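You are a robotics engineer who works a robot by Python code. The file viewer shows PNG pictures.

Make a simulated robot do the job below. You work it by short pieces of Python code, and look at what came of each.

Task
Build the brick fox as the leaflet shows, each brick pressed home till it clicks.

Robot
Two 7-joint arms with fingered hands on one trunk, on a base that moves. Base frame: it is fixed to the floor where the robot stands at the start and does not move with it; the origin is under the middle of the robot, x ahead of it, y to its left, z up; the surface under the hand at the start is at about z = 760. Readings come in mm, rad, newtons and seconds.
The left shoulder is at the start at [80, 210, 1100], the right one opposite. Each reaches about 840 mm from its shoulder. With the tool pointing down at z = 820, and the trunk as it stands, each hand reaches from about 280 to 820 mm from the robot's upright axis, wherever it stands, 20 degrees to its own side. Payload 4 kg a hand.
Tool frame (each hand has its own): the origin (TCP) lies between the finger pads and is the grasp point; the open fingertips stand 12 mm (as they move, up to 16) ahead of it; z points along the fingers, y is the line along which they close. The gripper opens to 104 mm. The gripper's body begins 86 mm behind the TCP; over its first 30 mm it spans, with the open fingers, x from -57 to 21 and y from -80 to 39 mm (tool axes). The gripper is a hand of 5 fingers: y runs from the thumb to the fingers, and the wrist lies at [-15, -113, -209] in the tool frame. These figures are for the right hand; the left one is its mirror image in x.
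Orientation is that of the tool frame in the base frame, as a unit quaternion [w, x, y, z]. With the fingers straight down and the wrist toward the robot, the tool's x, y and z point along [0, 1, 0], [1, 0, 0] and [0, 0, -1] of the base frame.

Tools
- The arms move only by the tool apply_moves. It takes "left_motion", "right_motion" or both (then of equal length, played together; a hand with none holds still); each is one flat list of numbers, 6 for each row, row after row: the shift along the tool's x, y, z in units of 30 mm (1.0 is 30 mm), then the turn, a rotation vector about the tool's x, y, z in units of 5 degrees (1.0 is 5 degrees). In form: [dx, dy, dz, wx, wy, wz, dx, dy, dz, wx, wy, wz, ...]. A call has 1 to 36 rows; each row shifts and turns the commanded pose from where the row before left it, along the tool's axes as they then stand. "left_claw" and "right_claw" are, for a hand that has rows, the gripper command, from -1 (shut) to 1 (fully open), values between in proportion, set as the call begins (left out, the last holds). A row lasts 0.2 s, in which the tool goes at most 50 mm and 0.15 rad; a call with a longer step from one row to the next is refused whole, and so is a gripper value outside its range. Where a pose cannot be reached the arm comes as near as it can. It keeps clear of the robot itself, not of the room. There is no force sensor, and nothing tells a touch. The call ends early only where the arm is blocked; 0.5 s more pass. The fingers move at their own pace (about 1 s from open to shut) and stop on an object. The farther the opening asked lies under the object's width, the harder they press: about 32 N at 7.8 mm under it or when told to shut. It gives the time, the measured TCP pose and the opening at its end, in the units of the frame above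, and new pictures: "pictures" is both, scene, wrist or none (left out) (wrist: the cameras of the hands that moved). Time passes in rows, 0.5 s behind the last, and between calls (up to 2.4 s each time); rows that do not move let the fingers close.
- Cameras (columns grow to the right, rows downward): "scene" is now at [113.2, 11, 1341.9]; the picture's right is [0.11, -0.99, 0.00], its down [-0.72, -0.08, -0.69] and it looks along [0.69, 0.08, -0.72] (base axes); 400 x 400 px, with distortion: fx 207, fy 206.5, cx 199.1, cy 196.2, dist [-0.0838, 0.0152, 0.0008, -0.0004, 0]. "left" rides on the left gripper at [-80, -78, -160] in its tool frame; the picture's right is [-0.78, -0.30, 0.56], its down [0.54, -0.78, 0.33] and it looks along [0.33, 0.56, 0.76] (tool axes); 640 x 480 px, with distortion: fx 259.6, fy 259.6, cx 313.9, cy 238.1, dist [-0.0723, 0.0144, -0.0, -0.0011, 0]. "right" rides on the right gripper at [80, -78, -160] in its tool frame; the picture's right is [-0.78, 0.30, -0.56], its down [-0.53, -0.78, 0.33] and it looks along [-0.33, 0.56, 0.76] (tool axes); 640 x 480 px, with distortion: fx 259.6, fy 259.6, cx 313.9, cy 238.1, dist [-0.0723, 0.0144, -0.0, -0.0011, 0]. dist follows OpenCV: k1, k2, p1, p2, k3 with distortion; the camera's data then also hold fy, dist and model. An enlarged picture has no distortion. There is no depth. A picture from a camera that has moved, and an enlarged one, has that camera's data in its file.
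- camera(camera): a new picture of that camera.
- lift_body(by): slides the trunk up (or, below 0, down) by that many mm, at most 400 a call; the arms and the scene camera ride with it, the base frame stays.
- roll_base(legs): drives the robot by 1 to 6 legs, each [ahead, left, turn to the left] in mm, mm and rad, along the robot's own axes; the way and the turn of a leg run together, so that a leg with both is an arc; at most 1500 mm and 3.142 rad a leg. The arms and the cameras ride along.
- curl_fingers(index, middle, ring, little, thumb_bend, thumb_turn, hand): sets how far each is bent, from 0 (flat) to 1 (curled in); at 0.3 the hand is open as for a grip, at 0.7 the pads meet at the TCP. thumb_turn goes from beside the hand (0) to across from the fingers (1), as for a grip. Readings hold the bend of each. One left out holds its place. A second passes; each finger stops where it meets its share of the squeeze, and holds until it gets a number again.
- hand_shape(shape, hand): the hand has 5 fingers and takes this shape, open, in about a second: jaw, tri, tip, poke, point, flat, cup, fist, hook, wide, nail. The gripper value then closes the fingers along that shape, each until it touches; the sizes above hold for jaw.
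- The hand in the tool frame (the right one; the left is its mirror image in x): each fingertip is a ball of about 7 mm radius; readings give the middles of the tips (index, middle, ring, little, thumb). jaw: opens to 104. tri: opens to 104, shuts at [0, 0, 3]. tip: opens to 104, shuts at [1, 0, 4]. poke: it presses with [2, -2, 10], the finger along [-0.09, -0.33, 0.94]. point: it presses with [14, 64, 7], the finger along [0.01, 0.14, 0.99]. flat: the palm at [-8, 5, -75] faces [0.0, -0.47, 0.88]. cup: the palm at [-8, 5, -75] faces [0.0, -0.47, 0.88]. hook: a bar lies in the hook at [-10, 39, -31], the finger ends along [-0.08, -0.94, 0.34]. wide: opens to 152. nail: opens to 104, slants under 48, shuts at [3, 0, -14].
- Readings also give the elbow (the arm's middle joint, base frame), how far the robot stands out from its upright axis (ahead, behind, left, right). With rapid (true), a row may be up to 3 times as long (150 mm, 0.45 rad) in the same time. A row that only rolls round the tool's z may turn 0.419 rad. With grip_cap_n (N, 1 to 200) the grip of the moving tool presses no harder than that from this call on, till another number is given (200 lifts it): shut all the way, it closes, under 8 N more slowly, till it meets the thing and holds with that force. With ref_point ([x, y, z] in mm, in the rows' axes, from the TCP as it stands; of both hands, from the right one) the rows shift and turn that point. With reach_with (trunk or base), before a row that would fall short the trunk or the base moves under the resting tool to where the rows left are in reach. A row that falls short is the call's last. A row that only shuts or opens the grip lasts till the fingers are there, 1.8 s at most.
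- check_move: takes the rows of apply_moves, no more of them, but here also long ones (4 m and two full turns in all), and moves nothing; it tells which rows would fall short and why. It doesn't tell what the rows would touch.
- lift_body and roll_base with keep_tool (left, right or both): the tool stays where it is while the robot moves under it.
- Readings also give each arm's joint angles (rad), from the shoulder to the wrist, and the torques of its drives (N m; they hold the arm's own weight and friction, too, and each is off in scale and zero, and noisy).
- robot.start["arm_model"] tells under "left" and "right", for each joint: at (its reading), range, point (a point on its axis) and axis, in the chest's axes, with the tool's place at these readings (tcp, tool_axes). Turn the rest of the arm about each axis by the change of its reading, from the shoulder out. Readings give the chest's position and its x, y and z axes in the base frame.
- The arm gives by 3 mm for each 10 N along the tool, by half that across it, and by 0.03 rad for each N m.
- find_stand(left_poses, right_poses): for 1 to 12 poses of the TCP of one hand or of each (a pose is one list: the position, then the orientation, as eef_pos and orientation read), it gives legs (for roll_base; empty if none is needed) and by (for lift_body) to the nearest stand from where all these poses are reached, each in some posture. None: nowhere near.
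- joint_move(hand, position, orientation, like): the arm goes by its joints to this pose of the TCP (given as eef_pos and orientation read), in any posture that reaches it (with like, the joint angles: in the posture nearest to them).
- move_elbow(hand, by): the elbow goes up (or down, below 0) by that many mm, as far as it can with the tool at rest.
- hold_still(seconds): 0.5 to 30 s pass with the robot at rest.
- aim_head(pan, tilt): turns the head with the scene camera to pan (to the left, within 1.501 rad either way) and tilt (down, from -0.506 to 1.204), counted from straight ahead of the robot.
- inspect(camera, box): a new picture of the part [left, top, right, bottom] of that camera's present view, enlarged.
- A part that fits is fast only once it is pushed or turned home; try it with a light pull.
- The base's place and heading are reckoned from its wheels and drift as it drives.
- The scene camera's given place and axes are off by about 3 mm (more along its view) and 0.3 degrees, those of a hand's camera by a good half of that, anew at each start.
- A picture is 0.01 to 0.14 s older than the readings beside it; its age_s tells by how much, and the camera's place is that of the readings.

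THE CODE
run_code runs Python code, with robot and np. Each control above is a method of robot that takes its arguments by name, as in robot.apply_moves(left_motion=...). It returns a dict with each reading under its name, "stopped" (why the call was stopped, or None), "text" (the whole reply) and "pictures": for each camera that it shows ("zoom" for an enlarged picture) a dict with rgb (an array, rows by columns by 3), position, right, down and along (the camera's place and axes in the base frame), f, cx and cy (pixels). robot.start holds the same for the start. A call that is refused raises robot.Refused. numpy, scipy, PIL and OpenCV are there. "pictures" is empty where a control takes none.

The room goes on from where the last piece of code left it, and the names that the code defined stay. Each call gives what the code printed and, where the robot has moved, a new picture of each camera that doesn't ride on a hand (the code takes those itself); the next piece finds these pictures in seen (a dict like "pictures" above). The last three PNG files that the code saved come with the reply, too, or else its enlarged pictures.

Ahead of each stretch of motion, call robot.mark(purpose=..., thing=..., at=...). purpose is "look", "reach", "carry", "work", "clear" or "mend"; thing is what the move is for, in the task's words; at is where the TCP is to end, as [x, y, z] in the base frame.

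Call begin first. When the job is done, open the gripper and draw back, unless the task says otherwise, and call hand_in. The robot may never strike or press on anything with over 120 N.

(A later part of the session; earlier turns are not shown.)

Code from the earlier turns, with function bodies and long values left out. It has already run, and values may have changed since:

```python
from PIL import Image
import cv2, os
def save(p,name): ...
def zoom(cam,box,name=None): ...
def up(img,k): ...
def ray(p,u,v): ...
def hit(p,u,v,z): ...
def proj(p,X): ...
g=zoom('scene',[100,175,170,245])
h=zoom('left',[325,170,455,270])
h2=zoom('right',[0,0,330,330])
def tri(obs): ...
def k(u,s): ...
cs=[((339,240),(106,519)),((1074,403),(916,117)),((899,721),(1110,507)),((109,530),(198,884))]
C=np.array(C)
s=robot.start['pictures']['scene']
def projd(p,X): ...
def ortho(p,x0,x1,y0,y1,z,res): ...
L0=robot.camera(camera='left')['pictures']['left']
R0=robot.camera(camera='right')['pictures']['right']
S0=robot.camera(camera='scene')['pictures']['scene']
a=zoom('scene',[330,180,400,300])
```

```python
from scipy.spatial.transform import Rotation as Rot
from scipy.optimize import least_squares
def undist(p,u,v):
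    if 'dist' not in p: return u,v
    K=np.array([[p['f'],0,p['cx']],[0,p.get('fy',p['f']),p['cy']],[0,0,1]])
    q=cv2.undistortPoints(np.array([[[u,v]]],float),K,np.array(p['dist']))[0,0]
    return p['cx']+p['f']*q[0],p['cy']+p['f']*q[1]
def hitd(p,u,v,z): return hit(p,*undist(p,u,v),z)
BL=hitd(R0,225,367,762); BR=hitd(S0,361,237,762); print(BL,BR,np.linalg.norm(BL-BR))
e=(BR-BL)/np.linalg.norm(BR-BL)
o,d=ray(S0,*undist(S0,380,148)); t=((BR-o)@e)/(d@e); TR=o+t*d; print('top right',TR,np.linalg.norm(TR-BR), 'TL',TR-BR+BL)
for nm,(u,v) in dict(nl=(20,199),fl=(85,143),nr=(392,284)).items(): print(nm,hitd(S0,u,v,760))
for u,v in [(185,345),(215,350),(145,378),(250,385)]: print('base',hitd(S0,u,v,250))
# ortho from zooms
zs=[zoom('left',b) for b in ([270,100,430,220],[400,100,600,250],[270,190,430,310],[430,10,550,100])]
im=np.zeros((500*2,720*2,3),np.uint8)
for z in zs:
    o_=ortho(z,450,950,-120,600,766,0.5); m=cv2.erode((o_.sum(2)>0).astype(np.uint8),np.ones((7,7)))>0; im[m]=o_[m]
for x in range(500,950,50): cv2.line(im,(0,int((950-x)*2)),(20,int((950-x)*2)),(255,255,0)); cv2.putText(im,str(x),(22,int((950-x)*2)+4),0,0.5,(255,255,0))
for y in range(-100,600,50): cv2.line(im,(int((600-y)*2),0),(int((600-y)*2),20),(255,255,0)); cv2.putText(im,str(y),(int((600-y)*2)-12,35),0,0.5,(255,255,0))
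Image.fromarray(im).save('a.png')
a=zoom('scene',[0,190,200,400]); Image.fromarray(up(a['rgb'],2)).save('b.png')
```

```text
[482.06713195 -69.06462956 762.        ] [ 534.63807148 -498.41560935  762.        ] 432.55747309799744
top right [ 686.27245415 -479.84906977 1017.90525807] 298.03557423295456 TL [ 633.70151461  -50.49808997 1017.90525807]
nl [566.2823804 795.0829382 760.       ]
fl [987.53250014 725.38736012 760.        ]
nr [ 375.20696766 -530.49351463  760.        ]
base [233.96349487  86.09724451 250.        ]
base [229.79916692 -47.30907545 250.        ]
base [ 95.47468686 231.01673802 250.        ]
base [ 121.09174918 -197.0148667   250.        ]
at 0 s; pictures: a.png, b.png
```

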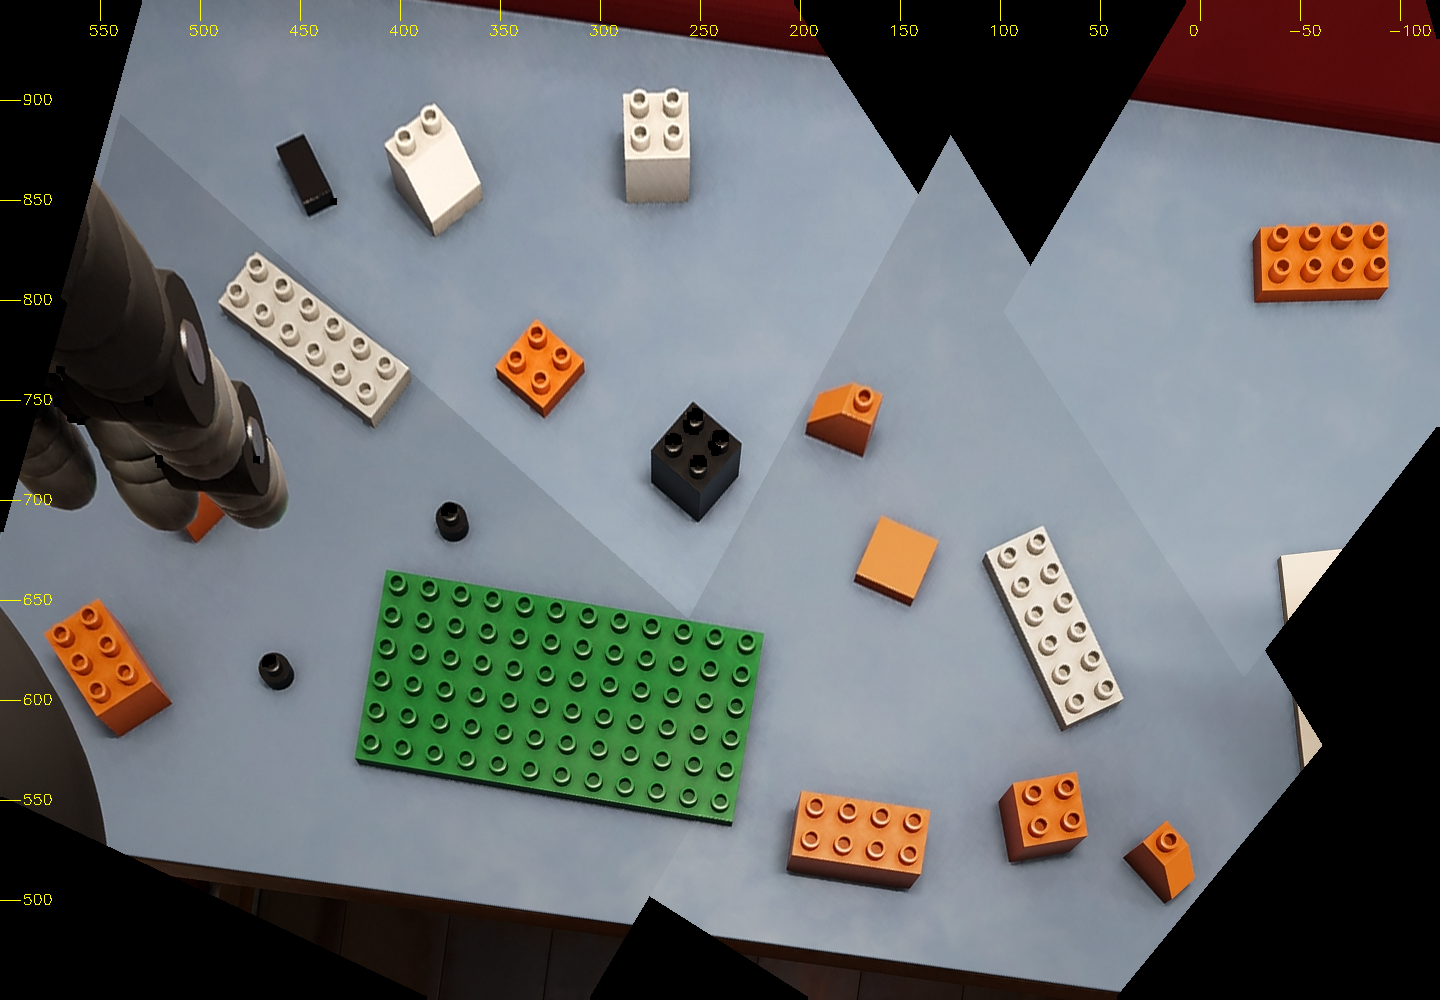

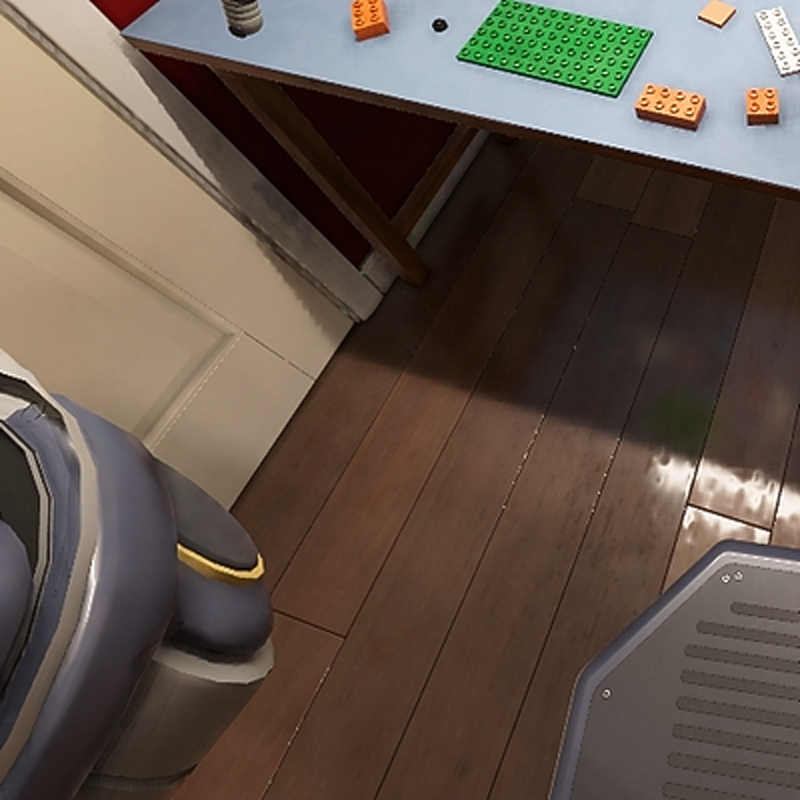

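```python
AM=robot.start['arm_model']
def fk(hand,q,allp=False):
    m=AM[hand]; R=np.eye(3); t=np.zeros(3); pts=[]
    for i in range(7):
        p=np.array(m['point'][i]); a=np.array(m['axis'][i]); a=a/np.linalg.norm(a)
        pts.append(R@p+t)
        Ri=Rot.from_rotvec(a*(q[i]-m['at'][i])).as_matrix()
        t=R@(p-Ri@p)+t; R=R@Ri
    P=R@np.array(m['tcp'])+t; RR=R@np.array(m['tool_axes']).T
    return (P,RR,np.array(pts)) if allp else (P,RR)
def Rdown(yawdeg):
    a=np.radians(yawdeg); y=np.array([np.cos(a),np.sin(a),0]); z=np.array([0,0,-1.]); return np.stack([np.cross(y,z),y,z],1)
def ik(hand,P,R,q0,w=0.02):
    lo,hi=np.array(AM[hand]['range']).T
    def f(q):
        p,r=fk(hand,q); return np.r_[(p-P)/100,Rot.from_matrix(r@R.T).as_rotvec()*3,w*(q-q0)]
    s=least_squares(f,np.clip(q0,lo+0.03,hi-0.03),bounds=(lo+0.02,hi-0.02),max_nfev=60)
    r=f(s.x); return s.x,np.linalg.norm(r[:3])*100,np.degrees(np.linalg.norm(r[3:6])/3)
import time
t0=time.time()
for hand,sg in (('left',1),('right',-1)):
  for tr in (0,150):
    for rel in ([430,150],[430,-150],[700,150],[430,400]):
        P=np.array([rel[0],rel[1]*sg,790-1100-tr]); q0,_,_=ik(hand,P,Rdown(0),np.array(AM[hand]['at']))
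        rng=[]
        for sgn in (-1,1):
            q=q0.copy(); last=0
            for yw in range(15,195,15):
                q2,e1,e2=ik(hand,P,Rdown(sgn*yw),q)
                if e1>2 or e2>1: break
                q=q2; last=sgn*yw
            rng.append(last)
        print(hand,tr,P[:2],rng,q0.round(2),'elbow',(fk(hand,q0,True)[2][3]+[0,0,1100+tr]).round())
  break
print(time.time()-t0)
```

```text
left 0 [430 150] [-180, 180] [ 1.04  0.69 -1.58  2.1   0.28 -1.53  0.8 ] elbow [157. 385. 871.]
left 0 [ 430 -150] [-165, 90] [-0.28  1.   -1.24  1.41  0.3  -1.69  1.43] elbow [322. 158. 933.]
left 0 [700 150] [-60, 60] [ 0.31  1.11 -1.03  0.91  0.59 -1.09  0.5 ] elbow [324. 305. 958.]
left 0 [430 400] [-180, 180] [ 1.52  0.55 -1.05  1.84  0.7  -1.44 -0.23] elbow [ 68. 358. 840.]
left 150 [430 150] [-180, 180] [ 0.65 -0.16 -0.73  1.77 -0.15 -1.    0.07] elbow [ 19. 181. 957.]
left 150 [ 430 -150] [-135, 60] [-0.33  0.77 -1.31  1.11  0.09 -1.34  1.53] elbow [ 278.  161. 1032.]
left 150 [700 150] [-30, 30] [ 0.16  0.96 -1.04  0.52  0.55 -0.68  0.47] elbow [ 312.  265. 1072.]
left 150 [430 400] [-150, 180] [ 1.36  0.17 -0.74  1.54  0.5  -1.14 -0.68] elbow [ 72. 246. 952.]
14.5532808303833
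at 0 s; pictures: none, as the robot has not moved
```

```python
robot.mark(purpose='reach',thing='bricks and base plate on the table',at=[660,443,1122])
r=robot.lift_body(by=70); print(r['stopped'],r['right_eef_pos'],r['left_eef_pos'])
r=robot.roll_base(legs=[[172,184,-0.175]]); print(r['text'])
LAST=r
L1=robot.camera(camera='left')['pictures']['left']; R1=robot.camera(camera='right')['pictures']['right']
save(L1,'a.png'); save(R1,'b.png')
```

```text
None [540.4, -23.9, 1086.0] [415.9, 350.7, 1121.1]
t: 3.9
left_eef_pos: [657.9, 437.7, 1122.9]
left_orientation: [0.0, 0.767, 0.642, -0.001]
left_finger_gap: 103.6
left_shape: jaw
left_bend: [0.3, 0.3, 0.3, 0.3, 0.3, 0.97]
left_fingertips: [[-6.7, 57.5, 3.0], [11.4, 59.5, 4.3], [27.8, 59.7, 0.4], [42.6, 56.8, -19.1], [0.0, -59.7, 1.9]]
left_joint angles: [1.155, 1.318, -0.572, 1.911, 1.222, -2.014, 0.365]
left_joint torques: [-0.92, 11.27, 4.86, 0.44, -0.14, 0.78, 0.23]
left_elbow: [451.8, 605.7, 1077.4]
right_eef_pos: [713.1, 48.0, 1085.6]
right_orientation: [0.0, 0.767, 0.641, -0.001]
right_finger_gap: 103.6
right_shape: jaw
right_bend: [0.3, 0.3, 0.3, 0.3, 0.3, 0.97]
right_fingertips: [[5.9, 58.3, 3.3], [-10.7, 59.0, 4.4], [-28.0, 59.1, -0.1], [-43.8, 57.4, -18.9], [-0.6, -58.8, 2.2]]
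right_joint angles: [-0.548, 1.129, 0.124, 1.538, -0.428, -2.016, 0.145]
right_joint torques: [0.74, 12.41, -0.68, 3.85, -0.14, 0.72, -0.02]
right_elbow: [472.8, 45.9, 1022.1]
trunk travel left (down, up): [-545.0, 295.0]
robot x, y, heading: [188.4, 168.0, -0.176]
stands out: [616.0, 270.0, 550.0, 297.0]
chest position: [189.4, 170.0, 1169.7]
chest axes: [[0.9841, -0.1774, -0.0024], [0.1773, 0.9841, -0.0015], [0.0026, 0.001, 1.0]]
head pan, tilt: [0.113, 0.806]
at 4 s; pictures: scene, a.png, b.png
```

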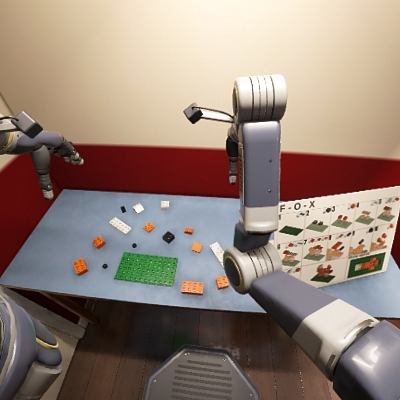

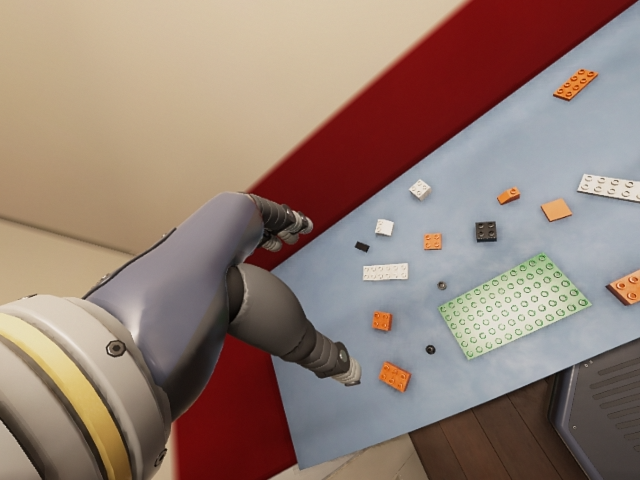

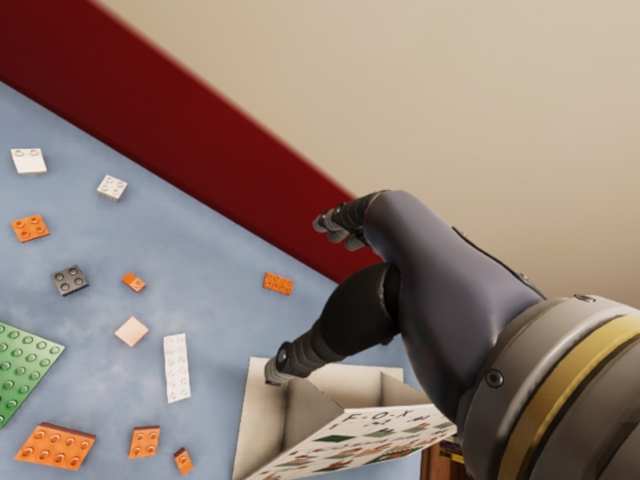

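```python
S1=seen['scene']
tiles=[zoom('scene',b)['rgb'] for b in ([272,195,332,255],[322,185,382,245],[272,238,332,298],[322,228,382,288])]
Image.fromarray(up(np.vstack([np.hstack(tiles[:2]),np.hstack(tiles[2:])]),1.75)).save('a.png')
a=zoom('right',[230,300,470,480]); Image.fromarray(up(a['rgb'],2)).save('b.png')
Image.fromarray(np.vstack([ortho(p,300,1050,-700,900,760,1.5) for p in (S1,L1,R1)])).save('c.png')
```

```text
at 4 s; pictures: a.png, b.png, c.png
```

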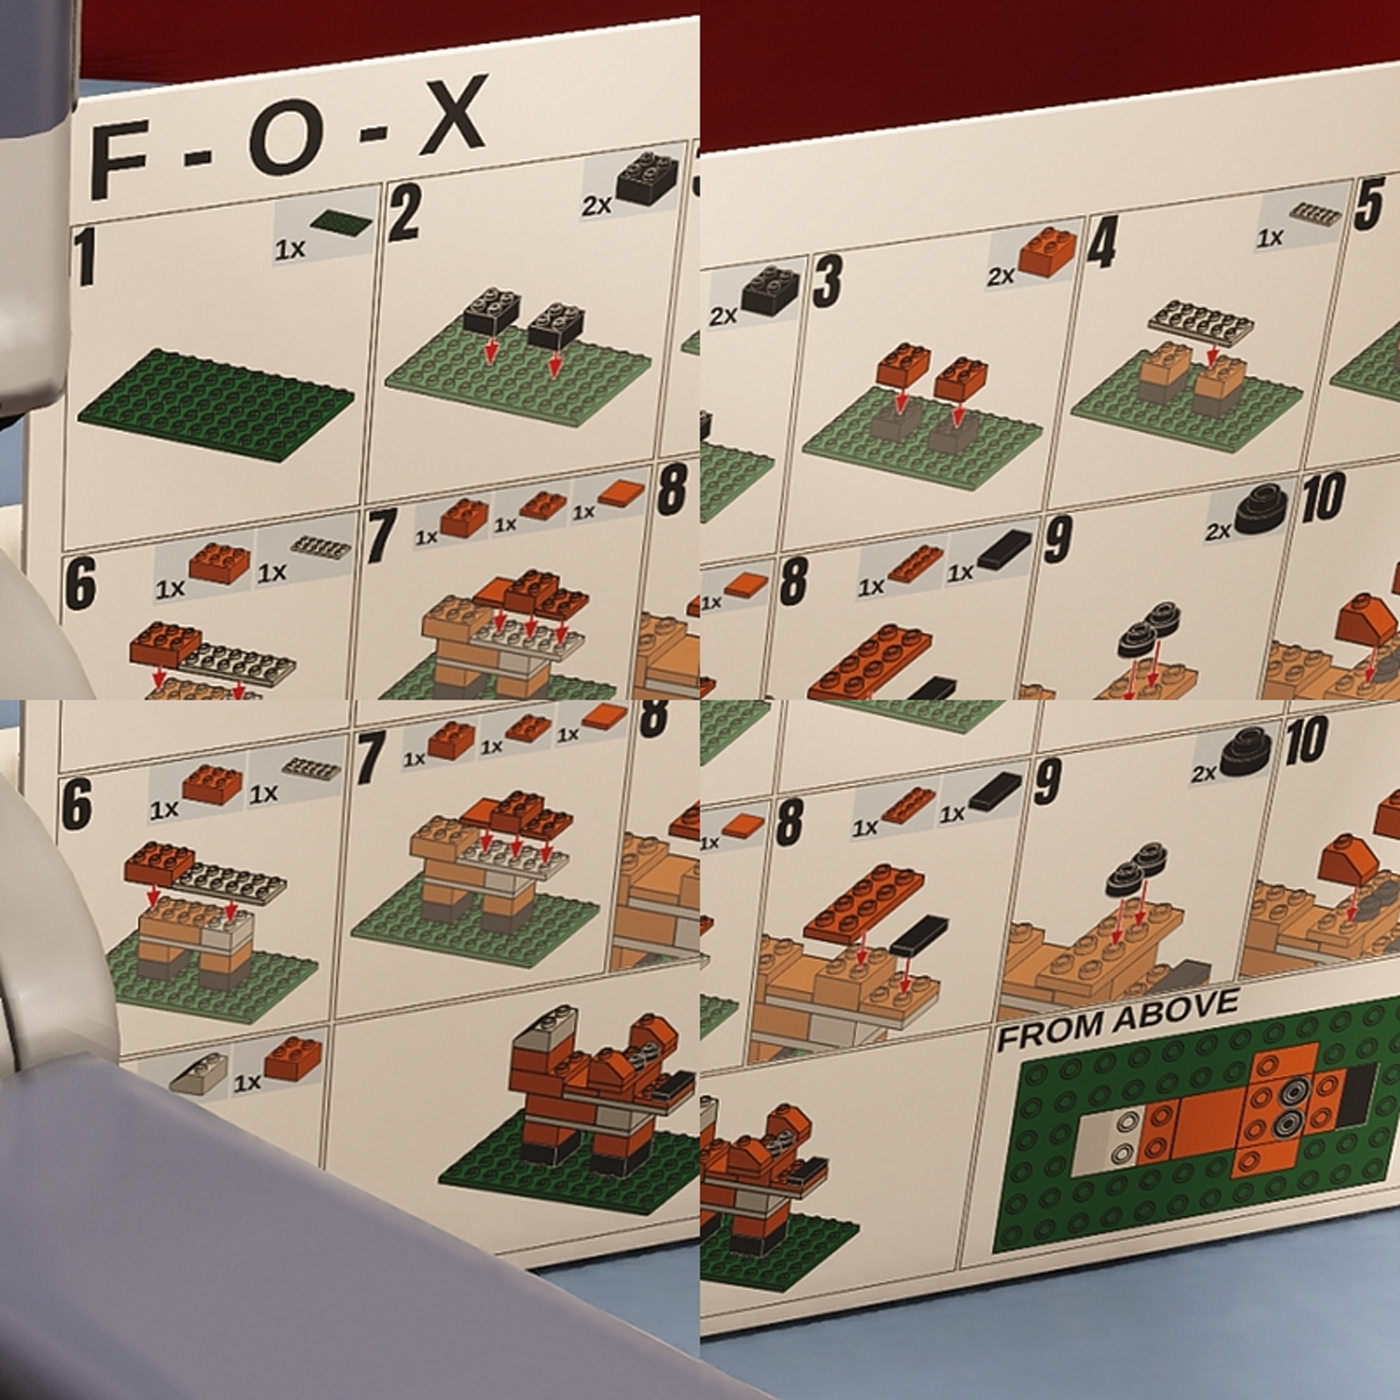

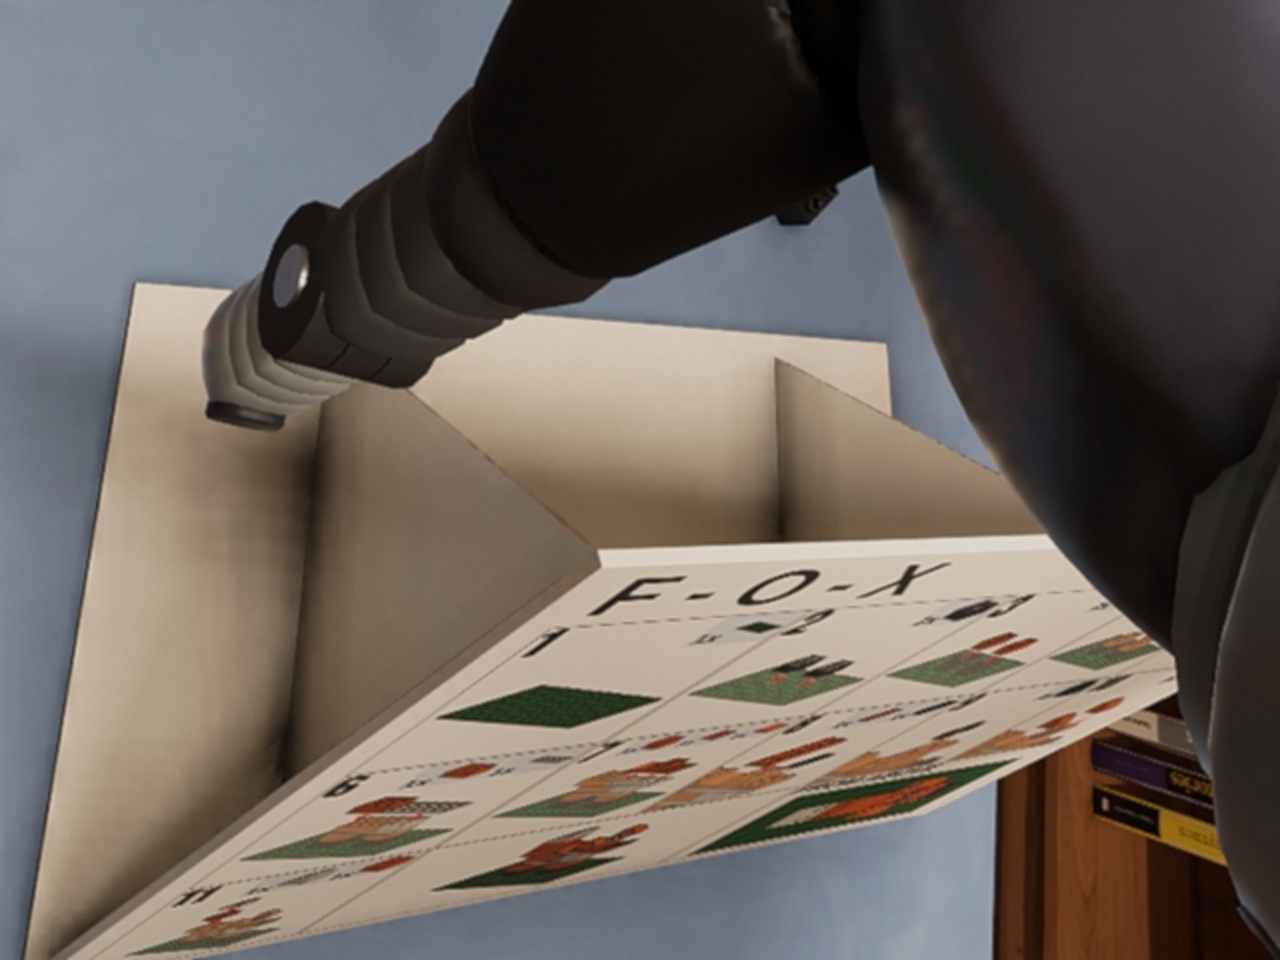

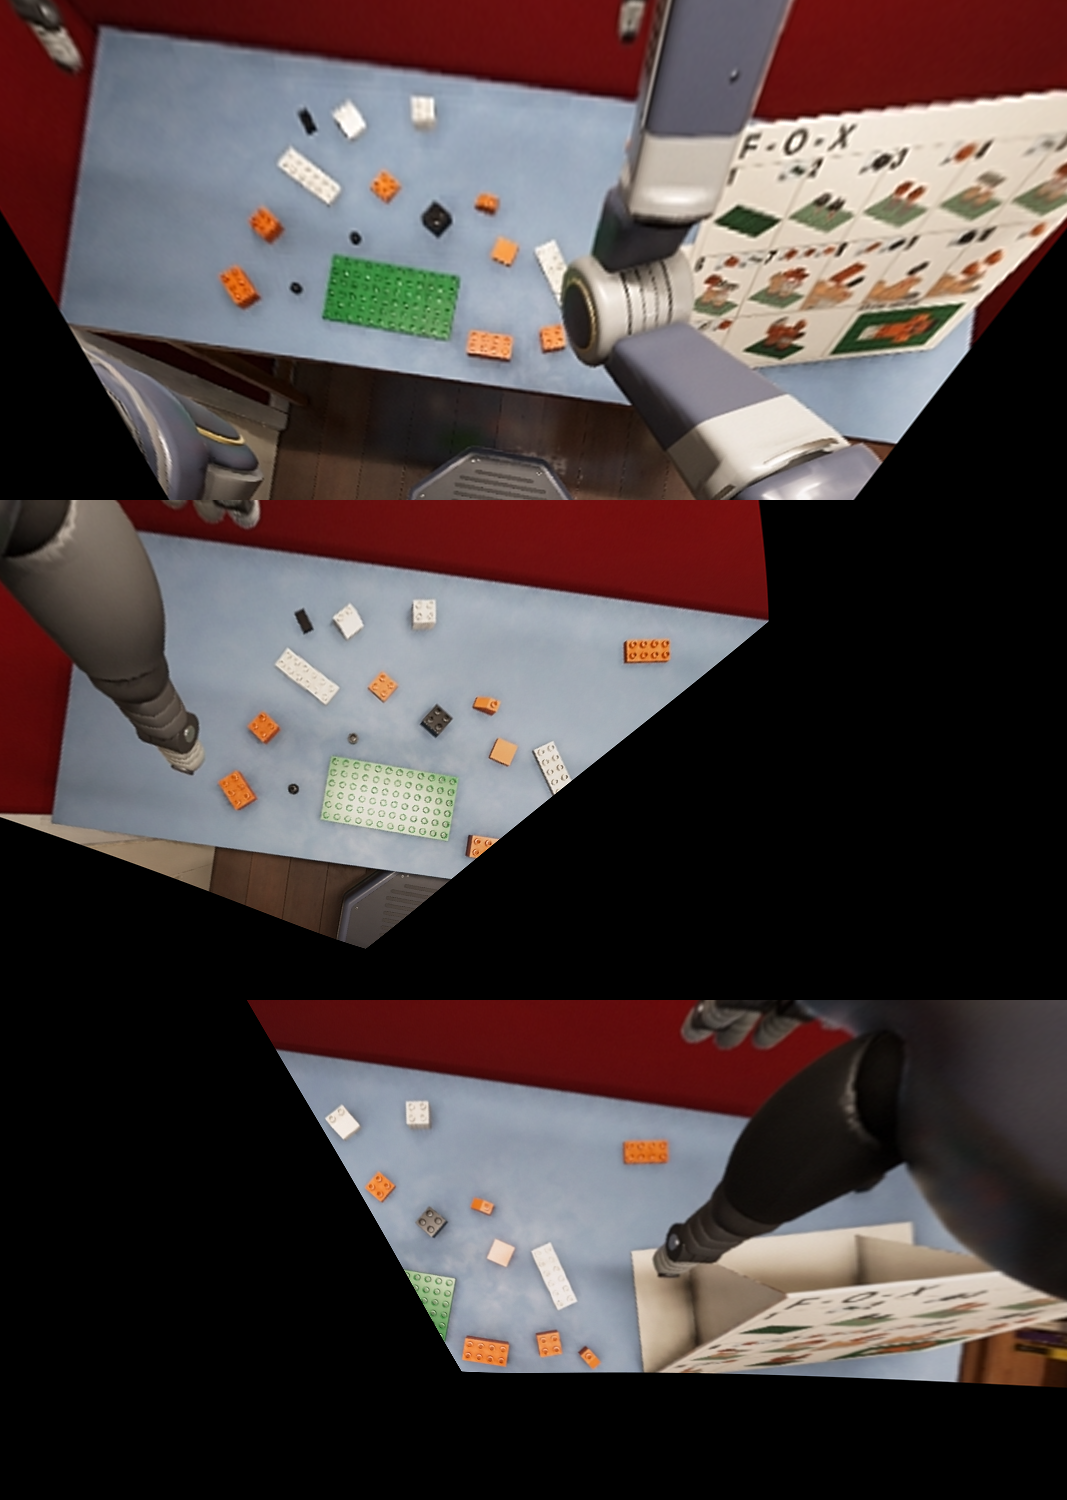

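```python
print('black',hit(a,k(805,2),k(212,2),770))
# wall: red/cream boundary line seen from several cameras
def redline(p,cols,rmax):
    im=np.asarray(p['rgb']).astype(float); out=[]
    g_=im[...,1]/(im[...,0]+1)
    for u in cols:
        c=g_[:rmax,u]
        for v in range(3,rmax-6):
            if c[v-3:v].min()>0.7 and c[v+3:v+6].max()<0.35 and im[v-3,u,0]>110:
                seg=im[v-3:v+7,u,1]; mid=(seg[0]+seg[-1])/2; j=np.argmax(seg<mid); out.append((u,v-3+j-1+(seg[j-1]-mid)/(seg[j-1]-seg[j]))); break
    return out
obs=[]
for p,cols,rm in ((S0,list(range(80,180,10))+list(range(290,400,10)),200),(S1,list(range(90,220,10))+list(range(290,400,10)),220),(L0,range(170,330,10),200),(L1,range(270,470,10),200),(R0,range(310,520,10),300),(R1,range(90,340,10),230)):
    pts=redline(p,cols,rm); print(len(pts))
    obs+=[ray(p,*undist(p,u,v)) for u,v in pts]
def f(x):
    A=np.array([x[0],0,x[1]]); e=np.array([x[2],1,0]); 
    return [ (o-A)@np.cross(d,e)/np.linalg.norm(np.cross(d,e)) for o,d in obs]
s=least_squares(f,[900,1000,0.12],loss='soft_l1'); print('wall x at y=0, z, slope',s.x,np.abs(s.fun).mean())
# leaflet corners
print('TL',tri([(a,k(600,2),k(550,2)),(S1,*undist(S1,278.5,203.5))]))
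for nm,(u,v) in dict(bl=(135,283),br=(886,343),strutR=(776,358),strutRf=(781,535),strutL=(322,400),strutLf=(283,778),fl=(25,958)).items(): print(nm,hit(a,k(u,2),k(v,2),762).round())
for u,v in [(0,80),(150,168),(330,281)]: print('table back',hitd(R1,u,v,760).round())
```

```text
black [ 767.66680106 -392.40959363  770.        ]
21
24
0
0
0
0
wall x at y=0, z, slope [9.15016846e+02 1.00131745e+03 1.34401740e-01] 0.5929003271917181
TL (array([ 632.54101484,  -62.95409327, 1018.54688223]), [4.421705456011557, 4.421705456011707])
bl [673. -46. 762.]
br [ 717. -465.  762.]
strutR [ 698. -382.  762.]
strutRf [ 624. -388.  762.]
strutL [ 646. -133.  762.]
strutLf [ 532. -145.  762.]
fl [488. -66. 762.]
table back [978. 487. 760.]
table back [947. 241. 760.]
table back [ 872. -199.  760.]
at 4 s; pictures: none, as the robot has not moved
```

```python
def rodr(a,th):
    K=np.array([[0,-a[2],a[1]],[a[2],0,-a[0]],[-a[1],a[0],0]]); return np.eye(3)+np.sin(th)*K+(1-np.cos(th))*(K@K)
_AM={}
for hd in ('left','right'):
    m=AM[hd]; ax=np.array(m['axis']); ax/=np.linalg.norm(ax,axis=1)[:,None]
    Ks=[np.array([[0,-a_[2],a_[1]],[a_[2],0,-a_[0]],[-a_[1],a_[0],0]]) for a_ in ax]
    U,_,Vt=np.linalg.svd(np.array(m['tool_axes']).T)
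    _AM[hd]=(np.array(m['point']),Ks,[K@K for K in Ks],np.array(m['at']),np.array(m['tcp']),U@Vt)
I3=np.eye(3)
def fk(hand,q,allp=False):
    pt,Ks,K2,at,tcp,TA=_AM[hand]; R=I3; t=np.zeros(3); pts=np.empty((7,3)); dq=np.asarray(q)-at; s_=np.sin(dq); c_=1-np.cos(dq)
    for i in range(7):
        pts[i]=R@pt[i]+t
        R=R@(I3+s_[i]*Ks[i]+c_[i]*K2[i]); t=pts[i]-R@pt[i]
    P=R@tcp+t; RR=R@TA
    return (P,RR,pts) if allp else (P,RR)
def Rz(a): c,s=np.cos(a),np.sin(a); return np.array([[c,-s,0],[s,c,0],[0,0,1.]])
TL=np.array([633,-58,1018.]); TRc=np.array([686,-482,1018.]); BLc=np.array([484,-68,760.])
le=(TRc-TL)/np.linalg.norm(TRc-TL); lw=np.linalg.norm(TRc-TL); lu=(TL-BLc); lu-=le*(lu@le); lh=np.linalg.norm(lu); lu/=lh
def d_leaf(X):
    D=X-TL; a_=np.clip(D@le,0,lw); b_=np.clip(D@lu,-lh,0); return np.linalg.norm(D-a_[:,None]*le-b_[:,None]*lu,axis=1)-3
def d_wall(X): return (912+0.134*X[:,1]-X[:,0])/1.009
def d_lwall(X): return (875-0.134*X[:,0]-X[:,1])/1.009
def spheres(hand,P,R,pts):
    sg=1 if hand=='right' else -1
    hs=np.array([[-15,-113,-209,45],[-15,-85,-172,42],[-15,-60,-138,42],[80,-78,-160,28],[40,-85,-165,18],[0,-25,-100,30],[-30,-25,-100,30],[5,15,-70,20],[-38,15,-70,20],[5,40,-40,14],[-40,35,-45,16],[0,-45,-60,20],[0,-40,-25,12]],float)
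    X=(hs[:,:3]*[sg,1,1])@R.T+P; r=hs[:,3]
    tt=np.linspace(0,1,7)[:,None]
    fa=pts[3]*(1-tt)+pts[5]*tt; ua=pts[1]*(1-tt)+pts[3]*tt
    return np.vstack([X,fa,ua]),np.r_[r,[72,58,48,44,42,42,45],[70,60,55,55,55,60,72]]
def world(hand,q,b):
    P,R,pts=fk(hand,q,True); Q=Rz(b[2]); o=np.array([b[0],b[1],b[3]])
    return Q@P+o,Q@R,pts@Q.T+o
def clear(hand,q,b):
    P,R,pts=world(hand,q,b); X,r=spheres(hand,P,R,pts); return d_leaf(X)-r,d_wall(X)-r,P,R,pts
def plan(hand,Pt,yaw,b,q0,maxroll=25,maxpitch=11,want=35):
    lo,hi=np.array(AM[hand]['range']).T
    def f(x):
        dl,dw,P,R,pts=clear(hand,x[:7],b); Rt=Rdown(yaw)@rodr([1,0,0],x[8])@rodr([0,1,0],x[7])
        E=R@Rt.T
        return np.r_[(P-Pt)/2,60*np.array([E[2,1]-E[1,2],E[0,2]-E[2,0],E[1,0]-E[0,1]]),np.minimum(dl-want,0)/10,np.minimum(dw-want,0)/10,0.3*(x[:7]-q0),x[7:]*[1,3]]
    l_=np.r_[lo+0.08,-np.radians([maxroll,maxpitch])]; h_=np.r_[hi-0.08,np.radians([maxroll,maxpitch])]; l_[3]=0.3
    s=least_squares(f,np.clip(np.r_[q0,0,0],l_+1e-3,h_-1e-3),bounds=(l_,h_),max_nfev=60)
    dl,dw,P,R,pts=clear(hand,s.x[:7],b)
    return s.x,np.linalg.norm(P-Pt),dl.min(),dw.min(),pts
t0=time.time()
q0=np.array([0.3,1.3,1.5,1.2,0,-0.8,0])
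for b in ([240,0,-0.13,1300],[280,-50,-0.13,1300],[280,-150,-0.13,1300],[280,-150,-0.13,1380],[300,50,-0.13,1300],[250,-100,0.4,1300],[250,-100,0.4,1380]):
    for yaw in (-80,-55):
        x,e,dl,dw,pts=plan('right',np.array([768,-392,775.]),yaw,b,q0)
        print(b,yaw,'err %.1f leaf %.0f wall %.0f'%(e,dl,dw),x[:7].round(2),np.degrees(x[7:]).round(),pts[3].round())
print(time.time()-t0)
z=zoom('scene',[220,260,400,400]); save(z,'a.png')
Image.fromarray(up(S0['rgb'][230:330,250:400],6)).save('b.png')
```

```text
[240, 0, -0.13, 1300] -80 err 0.3 leaf -37 wall 74 [ 0.4   0.39 -0.71  0.93 -0.7  -1.02  1.97] [ 19. -11.] [ 371. -282. 1017.]
[240, 0, -0.13, 1300] -55 err 2.8 leaf -30 wall 64 [ 0.36  0.22 -0.16  1.1  -0.19 -0.48  0.89] [25. -6.] [ 328. -243. 1003.]
[280, -50, -0.13, 1300] -80 err 0.5 leaf -37 wall 75 [-0.09  0.18 -0.09  1.12 -0.93 -1.03  1.92] [ 20. -11.] [ 365. -273. 1001.]
[280, -50, -0.13, 1300] -55 err 2.6 leaf -30 wall 64 [-0.18  0.03  0.33  1.29 -0.35 -0.51  1.04] [25. -6.] [ 321. -263.  999.]
[280, -150, -0.13, 1300] -80 err 0.3 leaf -37 wall 74 [-1.18  0.42  1.19  1.04 -1.38 -0.99  1.97] [ 19. -11.] [ 371. -261. 1023.]
[280, -150, -0.13, 1300] -55 err 2.5 leaf -30 wall 63 [-1.25  0.01  1.05  1.32 -0.68 -0.69  1.54] [25. -5.] [ 312. -367. 1000.]
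[280, -150, -0.13, 1380] -80 err 0.1 leaf -36 wall 60 [-0.71  0.4   0.64  0.68 -1.22 -0.96  2.15] [16. -6.] [ 409. -303. 1098.]
[280, -150, -0.13, 1380] -55 err 2.6 leaf -30 wall 64 [-1.12  0.18  1.17  0.95  1.99  0.38 -1.34] [25. -6.] [ 339. -322. 1083.]
[300, 50, -0.13, 1300] -80 err 0.3 leaf -37 wall 73 [ 1.09  0.51 -1.6   1.14 -0.43 -1.06  2.09] [ 19. -11.] [ 382. -315. 1039.]
[300, 50, -0.13, 1300] -55 err 2.7 leaf -30 wall 64 [ 0.91  0.13 -0.51  1.21  0.16 -0.48  0.48] [25. -6.] [ 352. -192. 1000.]
[250, -100, 0.4, 1300] -80 err 0.5 leaf -36 wall 75 [-0.79 -0.14  1.01  1.36 -0.83 -1.11  2.01] [ 20. -11.] [ 369. -308. 1004.]
[250, -100, 0.4, 1300] -55 err 2.7 leaf -30 wall 64 [-1.46  0.26  2.49  1.49  0.03 -0.44  0.35] [25. -5.] [ 366. -178. 1015.]
[250, -100, 0.4, 1380] -80 err 0.1 leaf -37 wall 72 [ 0.71  0.04 -0.35  1.   -1.08 -0.89  2.18] [ 18. -11.] [ 395. -268. 1079.]
[250, -100, 0.4, 1380] -55 err 2.6 leaf -30 wall 63 [-1.54  0.13  2.49  1.14 -0.04 -0.19  0.54] [25. -5.] [ 373. -217. 1085.]
5.418359756469727
at 4 s; pictures: a.png, b.png
```

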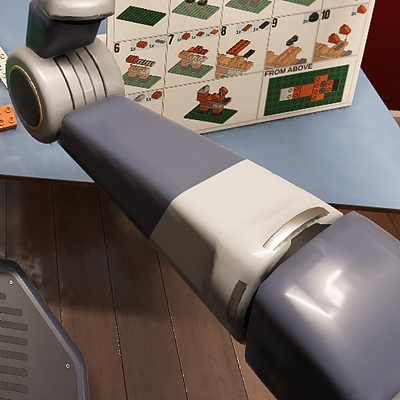

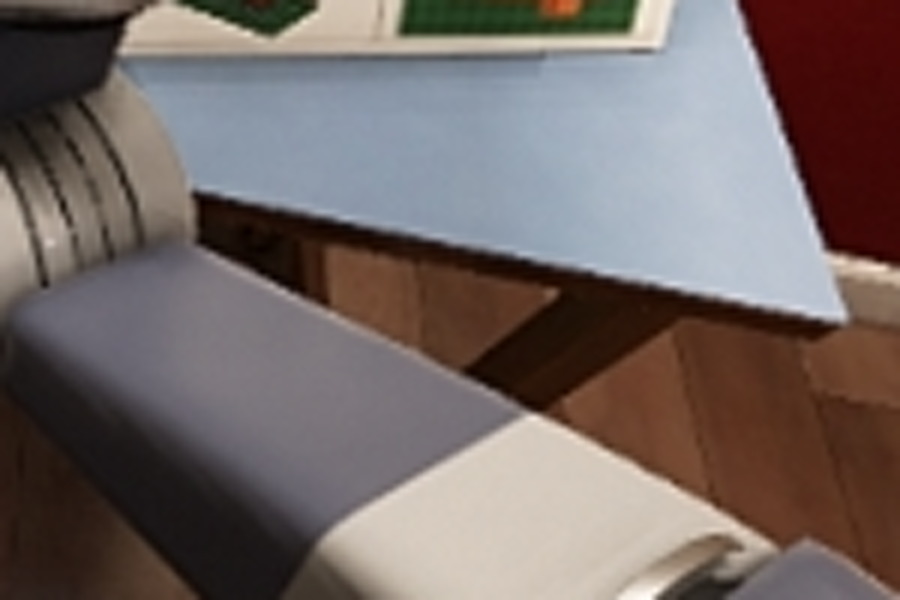

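```python
def plan(hand,Pt,yaw,b,q0,maxroll=25,maxpitch=11,want=35,elb=None,x0=None):
    lo,hi=np.array(AM[hand]['range']).T
    def f(x,el):
        dl,dw,P,R,pts=clear(hand,x[:7],b); Rt=Rdown(yaw)@rodr([1,0,0],x[8])@rodr([0,1,0],x[7])
        E=R@Rt.T
        base=np.r_[(P-Pt)/2,60*np.array([E[2,1]-E[1,2],E[0,2]-E[2,0],E[1,0]-E[0,1]]),10*(3-np.trace(E))]
        if el is not None: return np.r_[base,(pts[3]-el)/100,(pts[5][0]-Pt[0])/10,x[7:]*[1,3]]
        return np.r_[base,np.minimum(dl-want,0)/10,np.minimum(dw-want,0)/10,x[7:]*[1,3],0.1*x[[2,4,6]]]
    l_=np.r_[lo+0.08,-np.radians([maxroll,maxpitch])]; h_=np.r_[hi-0.08,np.radians([maxroll,maxpitch])]; l_[3]=0.3
    x=np.clip(np.r_[q0,0,0],l_+1e-3,h_-1e-3)
    if elb is not None: x=least_squares(f,x,bounds=(l_,h_),max_nfev=40,args=(np.array(elb),)).x
    s=least_squares(f,x,bounds=(l_,h_),max_nfev=50,args=(None,))
    dl,dw,P,R,pts=clear(hand,s.x[:7],b)
    return s.x,np.linalg.norm(P-Pt),dl.min(),dw.min(),pts
t0=time.time()
for b in ([280,-50,-0.13,1300],[280,-150,-0.13,1300],[280,-150,-0.13,1380],[300,50,-0.13,1300],[300,0,-0.13,1380],[270,-100,0.4,1300],[270,-100,0.4,1380]):
    for yaw in (-80,-55):
      for q0 in (np.array([0,1.6,-2.0,1.0,0,-0.8,0]),np.array([0,1.6,2.0,1.0,0,-0.8,0])):
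        x,e,dl,dw,pts=plan('right',np.array([768,-392,775.]),yaw,b,q0,elb=[600,-270,1300])
        print(b,yaw,'err %.1f leaf %.0f wall %.0f'%(e,dl,dw),x[:7].round(2),np.degrees(x[7:]).round(),pts[3].round())
print(time.time()-t0)
```

```text
[280, -50, -0.13, 1300] -80 err 0.0 leaf 33 wall 34 [ 0.13  1.21 -2.49  0.61  1.84 -0.95 -1.19] [ 3. -0.] [ 603. -355. 1210.]
[280, -50, -0.13, 1300] -80 err 0.0 leaf 35 wall 37 [-0.36  1.18  2.39  0.61  0.6   0.8   1.42] [-0.  0.] [ 602. -192. 1200.]
[280, -50, -0.13, 1300] -55 err 0.0 leaf 33 wall 34 [ 0.1   1.19 -2.49  0.58  1.86 -1.04 -1.62] [-1.  0.] [ 604. -346. 1204.]
[280, -50, -0.13, 1300] -55 err 1.4 leaf 13 wall 58 [-0.07  1.28  2.4   0.8  -1.71 -1.03  2.92] [-25.  11.] [ 621. -274. 1228.]
[280, -150, -0.13, 1300] -80 err 0.0 leaf 34 wall 35 [-0.11  1.2  -2.49  0.56  1.93 -1.01 -1.06] [ 3. -0.] [ 614. -389. 1205.]
[280, -150, -0.13, 1300] -80 err 0.9 leaf 13 wall -1 [-0.61  1.31  2.49  0.95 -2.77 -0.57  1.64] [-2.  9.] [ 584. -223. 1237.]
[280, -150, -0.13, 1300] -55 err 0.0 leaf 33 wall 34 [-0.13  1.18 -2.49  0.51  1.97 -1.09 -1.51] [-3.  0.] [ 613. -381. 1200.]
[280, -150, -0.13, 1300] -55 err 1.5 leaf 6 wall 51 [-0.2   1.29  2.49  0.86 -1.6  -1.08  2.92] [-25.  11.] [ 620. -336. 1233.]
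[280, -150, -0.13, 1380] -80 err 0.2 leaf 22 wall 39 [-0.11  0.99 -2.49  0.3   2.12 -0.79 -1.18] [25.  5.] [ 589. -388. 1229.]
[280, -150, -0.13, 1380] -80 err 1.0 leaf 12 wall -2 [-0.5   1.04  2.44  0.59 -2.78 -0.64  1.75] [-1. 11.] [ 574. -262. 1243.]
[280, -150, -0.13, 1380] -55 err 0.2 leaf 25 wall 34 [-0.03  0.99 -2.41  0.3   2.25 -0.91 -2.13] [-25.   6.] [ 587. -408. 1229.]
[280, -150, -0.13, 1380] -55 err 2.5 leaf -6 wall 64 [-0.15  1.05  2.49  0.59 -1.54 -0.91  2.92] [-25.   8.] [ 598. -352. 1246.]
[300, 50, -0.13, 1300] -80 err 0.0 leaf 33 wall 34 [ 0.36  1.22 -2.49  0.65  1.76 -0.89 -1.35] [ 1. -0.] [ 596. -316. 1211.]
[300, 50, -0.13, 1300] -80 err 0.0 leaf 35 wall 35 [-0.23  1.1   2.08  0.65  1.05  0.8   1.07] [-0.  0.] [ 619. -126. 1174.]
[300, 50, -0.13, 1300] -55 err 0.0 leaf 33 wall 34 [ 0.33  1.2  -2.49  0.63  1.75 -0.98 -1.72] [ 0. -0.] [ 599. -308. 1206.]
[300, 50, -0.13, 1300] -55 err 0.9 leaf 13 wall 57 [ 0.06  1.22  2.23  0.71 -1.72 -1.04  2.92] [-25.  11.] [ 633. -208. 1208.]
[300, 0, -0.13, 1380] -80 err 0.1 leaf 32 wall 37 [ 0.18  0.97 -2.49  0.3   1.94 -0.77 -1.3 ] [25.  1.] [ 590. -308. 1223.]
[300, 0, -0.13, 1380] -80 err 0.8 leaf 16 wall 1 [-0.21  1.03  2.38  0.66 -2.78 -0.44  1.52] [-1.  8.] [ 612. -185. 1238.]
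[300, 0, -0.13, 1380] -55 err 0.1 leaf 28 wall 40 [ 0.19  0.97 -2.49  0.3   2.02 -0.89 -2.14] [-25.   4.] [ 590. -311. 1225.]
[300, 0, -0.13, 1380] -55 err 0.1 leaf 29 wall 46 [-0.1   0.96  2.49  0.3   0.39  0.81  0.87] [-25.   3.] [ 604. -216. 1220.]
[270, -100, 0.4, 1300] -80 err 0.0 leaf 35 wall 50 [ 0.83  1.16 -2.42  1.1   1.11 -1.11 -0.58] [ 0. -0.] [ 673. -394. 1194.]
[270, -100, 0.4, 1300] -80 err 0.4 leaf 29 wall 40 [-0.1   1.25  2.48  1.26  1.2   0.25  1.1 ] [25.  5.] [ 672. -114. 1222.]
[270, -100, 0.4, 1300] -55 err 0.0 leaf 35 wall 47 [ 0.91  1.15 -2.33  1.09  1.19 -1.16 -1.1 ] [ 0. -0.] [ 661. -413. 1189.]
[270, -100, 0.4, 1300] -55 err 0.0 leaf 32 wall 33 [ 0.6   1.29  2.46  0.98 -1.7  -1.22  2.71] [-9. -1.] [ 713. -309. 1231.]
[270, -100, 0.4, 1380] -80 err 0.0 leaf 35 wall 35 [ 0.76  0.87 -2.15  0.62  1.09 -1.06 -0.9 ] [ 1. -0.] [ 639. -363. 1195.]
[270, -100, 0.4, 1380] -80 err 0.4 leaf 21 wall 6 [-0.04  1.02  2.45  1.04 -2.78 -0.25  1.77] [-1.  3.] [ 657. -141. 1237.]
[270, -100, 0.4, 1380] -55 err 0.0 leaf 35 wall 49 [ 0.75  0.89 -2.27  0.68  1.15 -1.05 -1.18] [ 0. -0.] [ 646. -361. 1202.]
[270, -100, 0.4, 1380] -55 err 0.3 leaf 26 wall 22 [-0.01  1.03  2.45  1.03 -2.78 -0.18  1.23] [-13.   6.] [ 663. -148. 1241.]
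9.517035484313965
at 4 s; pictures: none, as the robot has not moved
```

```python
def plan(hand,Pt,yaw,b,q0,maxroll=25,maxpitch=11,want=35,elb=None):
    lo,hi=np.array(AM[hand]['range']).T
    def f(x,el):
        dl,dw,P,R,pts=clear(hand,x[:7],b); Rt=Rdown(yaw)@rodr([1,0,0],x[8])@rodr([0,1,0],x[7])
        if el is not None: return np.r_[(P-Pt)/30,5*(R-Rt).ravel(),(pts[3]-el)/100,(pts[5][0]-Pt[0])/30,x[7:]*[1,3]]
        return np.r_[(P-Pt)/2,60*(R-Rt).ravel(),np.minimum(dl-want,0)/10,np.minimum(dw-want,0)/10,x[7:]*[1,3],0.1*x[[2,4,6]]]
    l_=np.r_[lo+0.08,-np.radians([maxroll,maxpitch])]; h_=np.r_[hi-0.08,np.radians([maxroll,maxpitch])]; l_[3]=0.3
    x=np.clip(np.r_[q0,0,0],l_+1e-3,h_-1e-3)
    if elb is not None: x=least_squares(f,x,bounds=(l_,h_),max_nfev=30,args=(np.array(elb),)).x
    s=least_squares(f,x,bounds=(l_,h_),max_nfev=50,args=(None,))
    dl,dw,P,R,pts=clear(hand,s.x[:7],b)
    return s.x,s.cost,dl.min(),dw.min(),pts
t0=time.time(); rng=np.random.default_rng(0)
for b in ([280,-50,-0.13,1300],[280,-150,-0.13,1380],[300,50,-0.13,1300],[300,0,-0.13,1380],[270,-100,0.4,1300],[270,-100,0.4,1380]):
    for yaw in (-80,-55):
      res=[]
      for q0 in ([0,1.4,-2.2,1.0,-1.5,-0.8,-1.5],[0,1.4,-2.2,1.0,1.5,0.8,1.5],[0,1.4,2.2,1.0,1.5,-0.8,0],[0,1.4,2.2,1.0,-1.5,0.8,0],[0,1.4,2.2,1.0,1.5,0.8,-2]):
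        res.append(plan('right',np.array([768,-392,775.]),yaw,b,np.array(q0),elb=[600,-270,1300]))
      res.sort(key=lambda r:r[1])
      for x,e,dl,dw,pts in res[:2]: print(b,yaw,'cost %.1f leaf %.0f wall %.0f'%(e,dl,dw),x[:7].round(2),np.degrees(x[7:]).round(),pts[3].round(),pts[5].round())
print(time.time()-t0)
```

```text
[280, -50, -0.13, 1300] -80 cost 8.2 leaf 16 wall 2 [-0.41  1.29  2.49  0.96  0.23  0.46 -1.54] [-2.  5.] [ 607. -177. 1233.] [ 742. -302.  995.]
[280, -50, -0.13, 1300] -80 cost 8.2 leaf 16 wall 2 [-0.41  1.29  2.49  0.96  0.23  0.46 -1.54] [-2.  5.] [ 607. -177. 1233.] [ 742. -302.  995.]
[280, -50, -0.13, 1300] -55 cost 3.1 leaf 24 wall 15 [-0.39  1.29  2.49  0.9   0.18  0.46 -2.03] [-15.   8.] [ 609. -183. 1231.] [ 752. -301.  995.]
[280, -50, -0.13, 1300] -55 cost 3.1 leaf 24 wall 15 [-0.39  1.29  2.49  0.9   0.18  0.46 -2.03] [-15.   8.] [ 609. -183. 1231.] [ 752. -301.  995.]
[280, -150, -0.13, 1380] -80 cost 10.3 leaf 11 wall -0 [-0.04  1.04 -2.49  0.56 -1.64  0.94 -0.86] [-2.  8.] [ 594. -405. 1242.] [ 744. -311.  999.]
[280, -150, -0.13, 1380] -80 cost 10.3 leaf 11 wall -0 [-0.04  1.04 -2.49  0.55  1.5  -0.94  2.28] [-2.  8.] [ 594. -405. 1242.] [ 744. -311.  999.]
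[280, -150, -0.13, 1380] -55 cost 4.6 leaf 19 wall 13 [-0.06  1.03 -2.49  0.49  1.53 -0.9   1.72] [-13.  11.] [ 593. -400. 1239.] [ 754. -313. 1000.]
[280, -150, -0.13, 1380] -55 cost 4.6 leaf 19 wall 13 [-0.06  1.03 -2.49  0.49 -1.62  0.9  -1.42] [-14.  11.] [ 593. -400. 1239.] [ 754. -313. 1001.]
[300, 50, -0.13, 1300] -80 cost 6.1 leaf 18 wall 7 [-0.21  1.27  2.49  0.97 -0.05  0.33 -1.43] [-1.  0.] [ 638. -133. 1227.] [ 737. -283.  985.]
[300, 50, -0.13, 1300] -80 cost 6.1 leaf 18 wall 7 [-0.21  1.27  2.49  0.97 -0.05  0.33 -1.43] [-1.  0.] [ 638. -133. 1227.] [ 737. -283.  985.]
[300, 50, -0.13, 1300] -55 cost 1.8 leaf 27 wall 20 [-0.21  1.26  2.49  0.91 -0.11  0.34 -1.9 ] [-18.   3.] [ 638. -135. 1224.] [ 749. -280.  985.]
[300, 50, -0.13, 1300] -55 cost 1.8 leaf 27 wall 20 [-0.21  1.26  2.49  0.91 -0.11  0.34 -1.9 ] [-18.   3.] [ 638. -135. 1224.] [ 749. -280.  985.]
[300, 0, -0.13, 1380] -80 cost 7.5 leaf 15 wall 4 [-0.21  1.04  2.49  0.65 -0.01  0.46 -1.34] [-1.  4.] [ 614. -185. 1242.] [ 740. -295.  992.]
[300, 0, -0.13, 1380] -80 cost 7.5 leaf 15 wall 4 [-0.21  1.04  2.49  0.65 -0.01  0.46 -1.34] [-1.  4.] [ 614. -185. 1242.] [ 740. -295.  992.]
[300, 0, -0.13, 1380] -55 cost 2.7 leaf 23 wall 17 [-0.19  1.03  2.49  0.59 -0.04  0.45 -1.85] [-15.   7.] [ 614. -192. 1240.] [ 750. -297.  993.]
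[300, 0, -0.13, 1380] -55 cost 3.1 leaf 21 wall 17 [-0.17  1.04  2.41  0.63 -2.78 -0.39  0.98] [-11.  11.] [ 615. -195. 1241.] [ 747. -318. 1001.]
[270, -100, 0.4, 1300] -80 cost 4.5 leaf 21 wall 10 [-0.13  1.25  2.49  1.34  0.19  0.2  -1.29] [-1. -1.] [ 667. -108. 1221.] [ 735. -277.  982.]
[270, -100, 0.4, 1300] -80 cost 4.5 leaf 21 wall 10 [-0.13  1.25  2.49  1.34  0.19  0.2  -1.29] [-1. -1.] [ 667. -108. 1221.] [ 735. -277.  982.]
[270, -100, 0.4, 1300] -55 cost 1.0 leaf 29 wall 23 [-0.13  1.25  2.49  1.3  -0.04  0.21 -1.59] [-18.   0.] [ 668. -109. 1221.] [ 743. -272.  980.]
[270, -100, 0.4, 1300] -55 cost 1.0 leaf 29 wall 23 [-0.13  1.25  2.49  1.3  -0.04  0.21 -1.59] [-18.   0.] [ 668. -109. 1221.] [ 743. -272.  980.]
[270, -100, 0.4, 1380] -80 cost 4.9 leaf 20 wall 9 [-0.05  1.02  2.49  1.01  0.01  0.29 -1.04] [-1. -1.] [ 656. -139. 1237.] [ 736. -280.  983.]
[270, -100, 0.4, 1380] -80 cost 4.9 leaf 20 wall 9 [-0.05  1.02  2.49  1.01  0.01  0.29 -1.04] [-1. -1.] [ 656. -139. 1237.] [ 736. -280.  983.]
[270, -100, 0.4, 1380] -55 cost 1.2 leaf 28 wall 22 [-0.04  1.02  2.49  0.96 -0.16  0.32 -1.41] [-18.   1.] [ 657. -141. 1236.] [ 745. -273.  981.]
[270, -100, 0.4, 1380] -55 cost 1.2 leaf 28 wall 22 [-0.04  1.02  2.49  0.96 -0.16  0.32 -1.41] [-18.   1.] [ 657. -141. 1236.] [ 745. -273.  981.]
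10.096970319747925
at 4 s; pictures: none, as the robot has not moved
```

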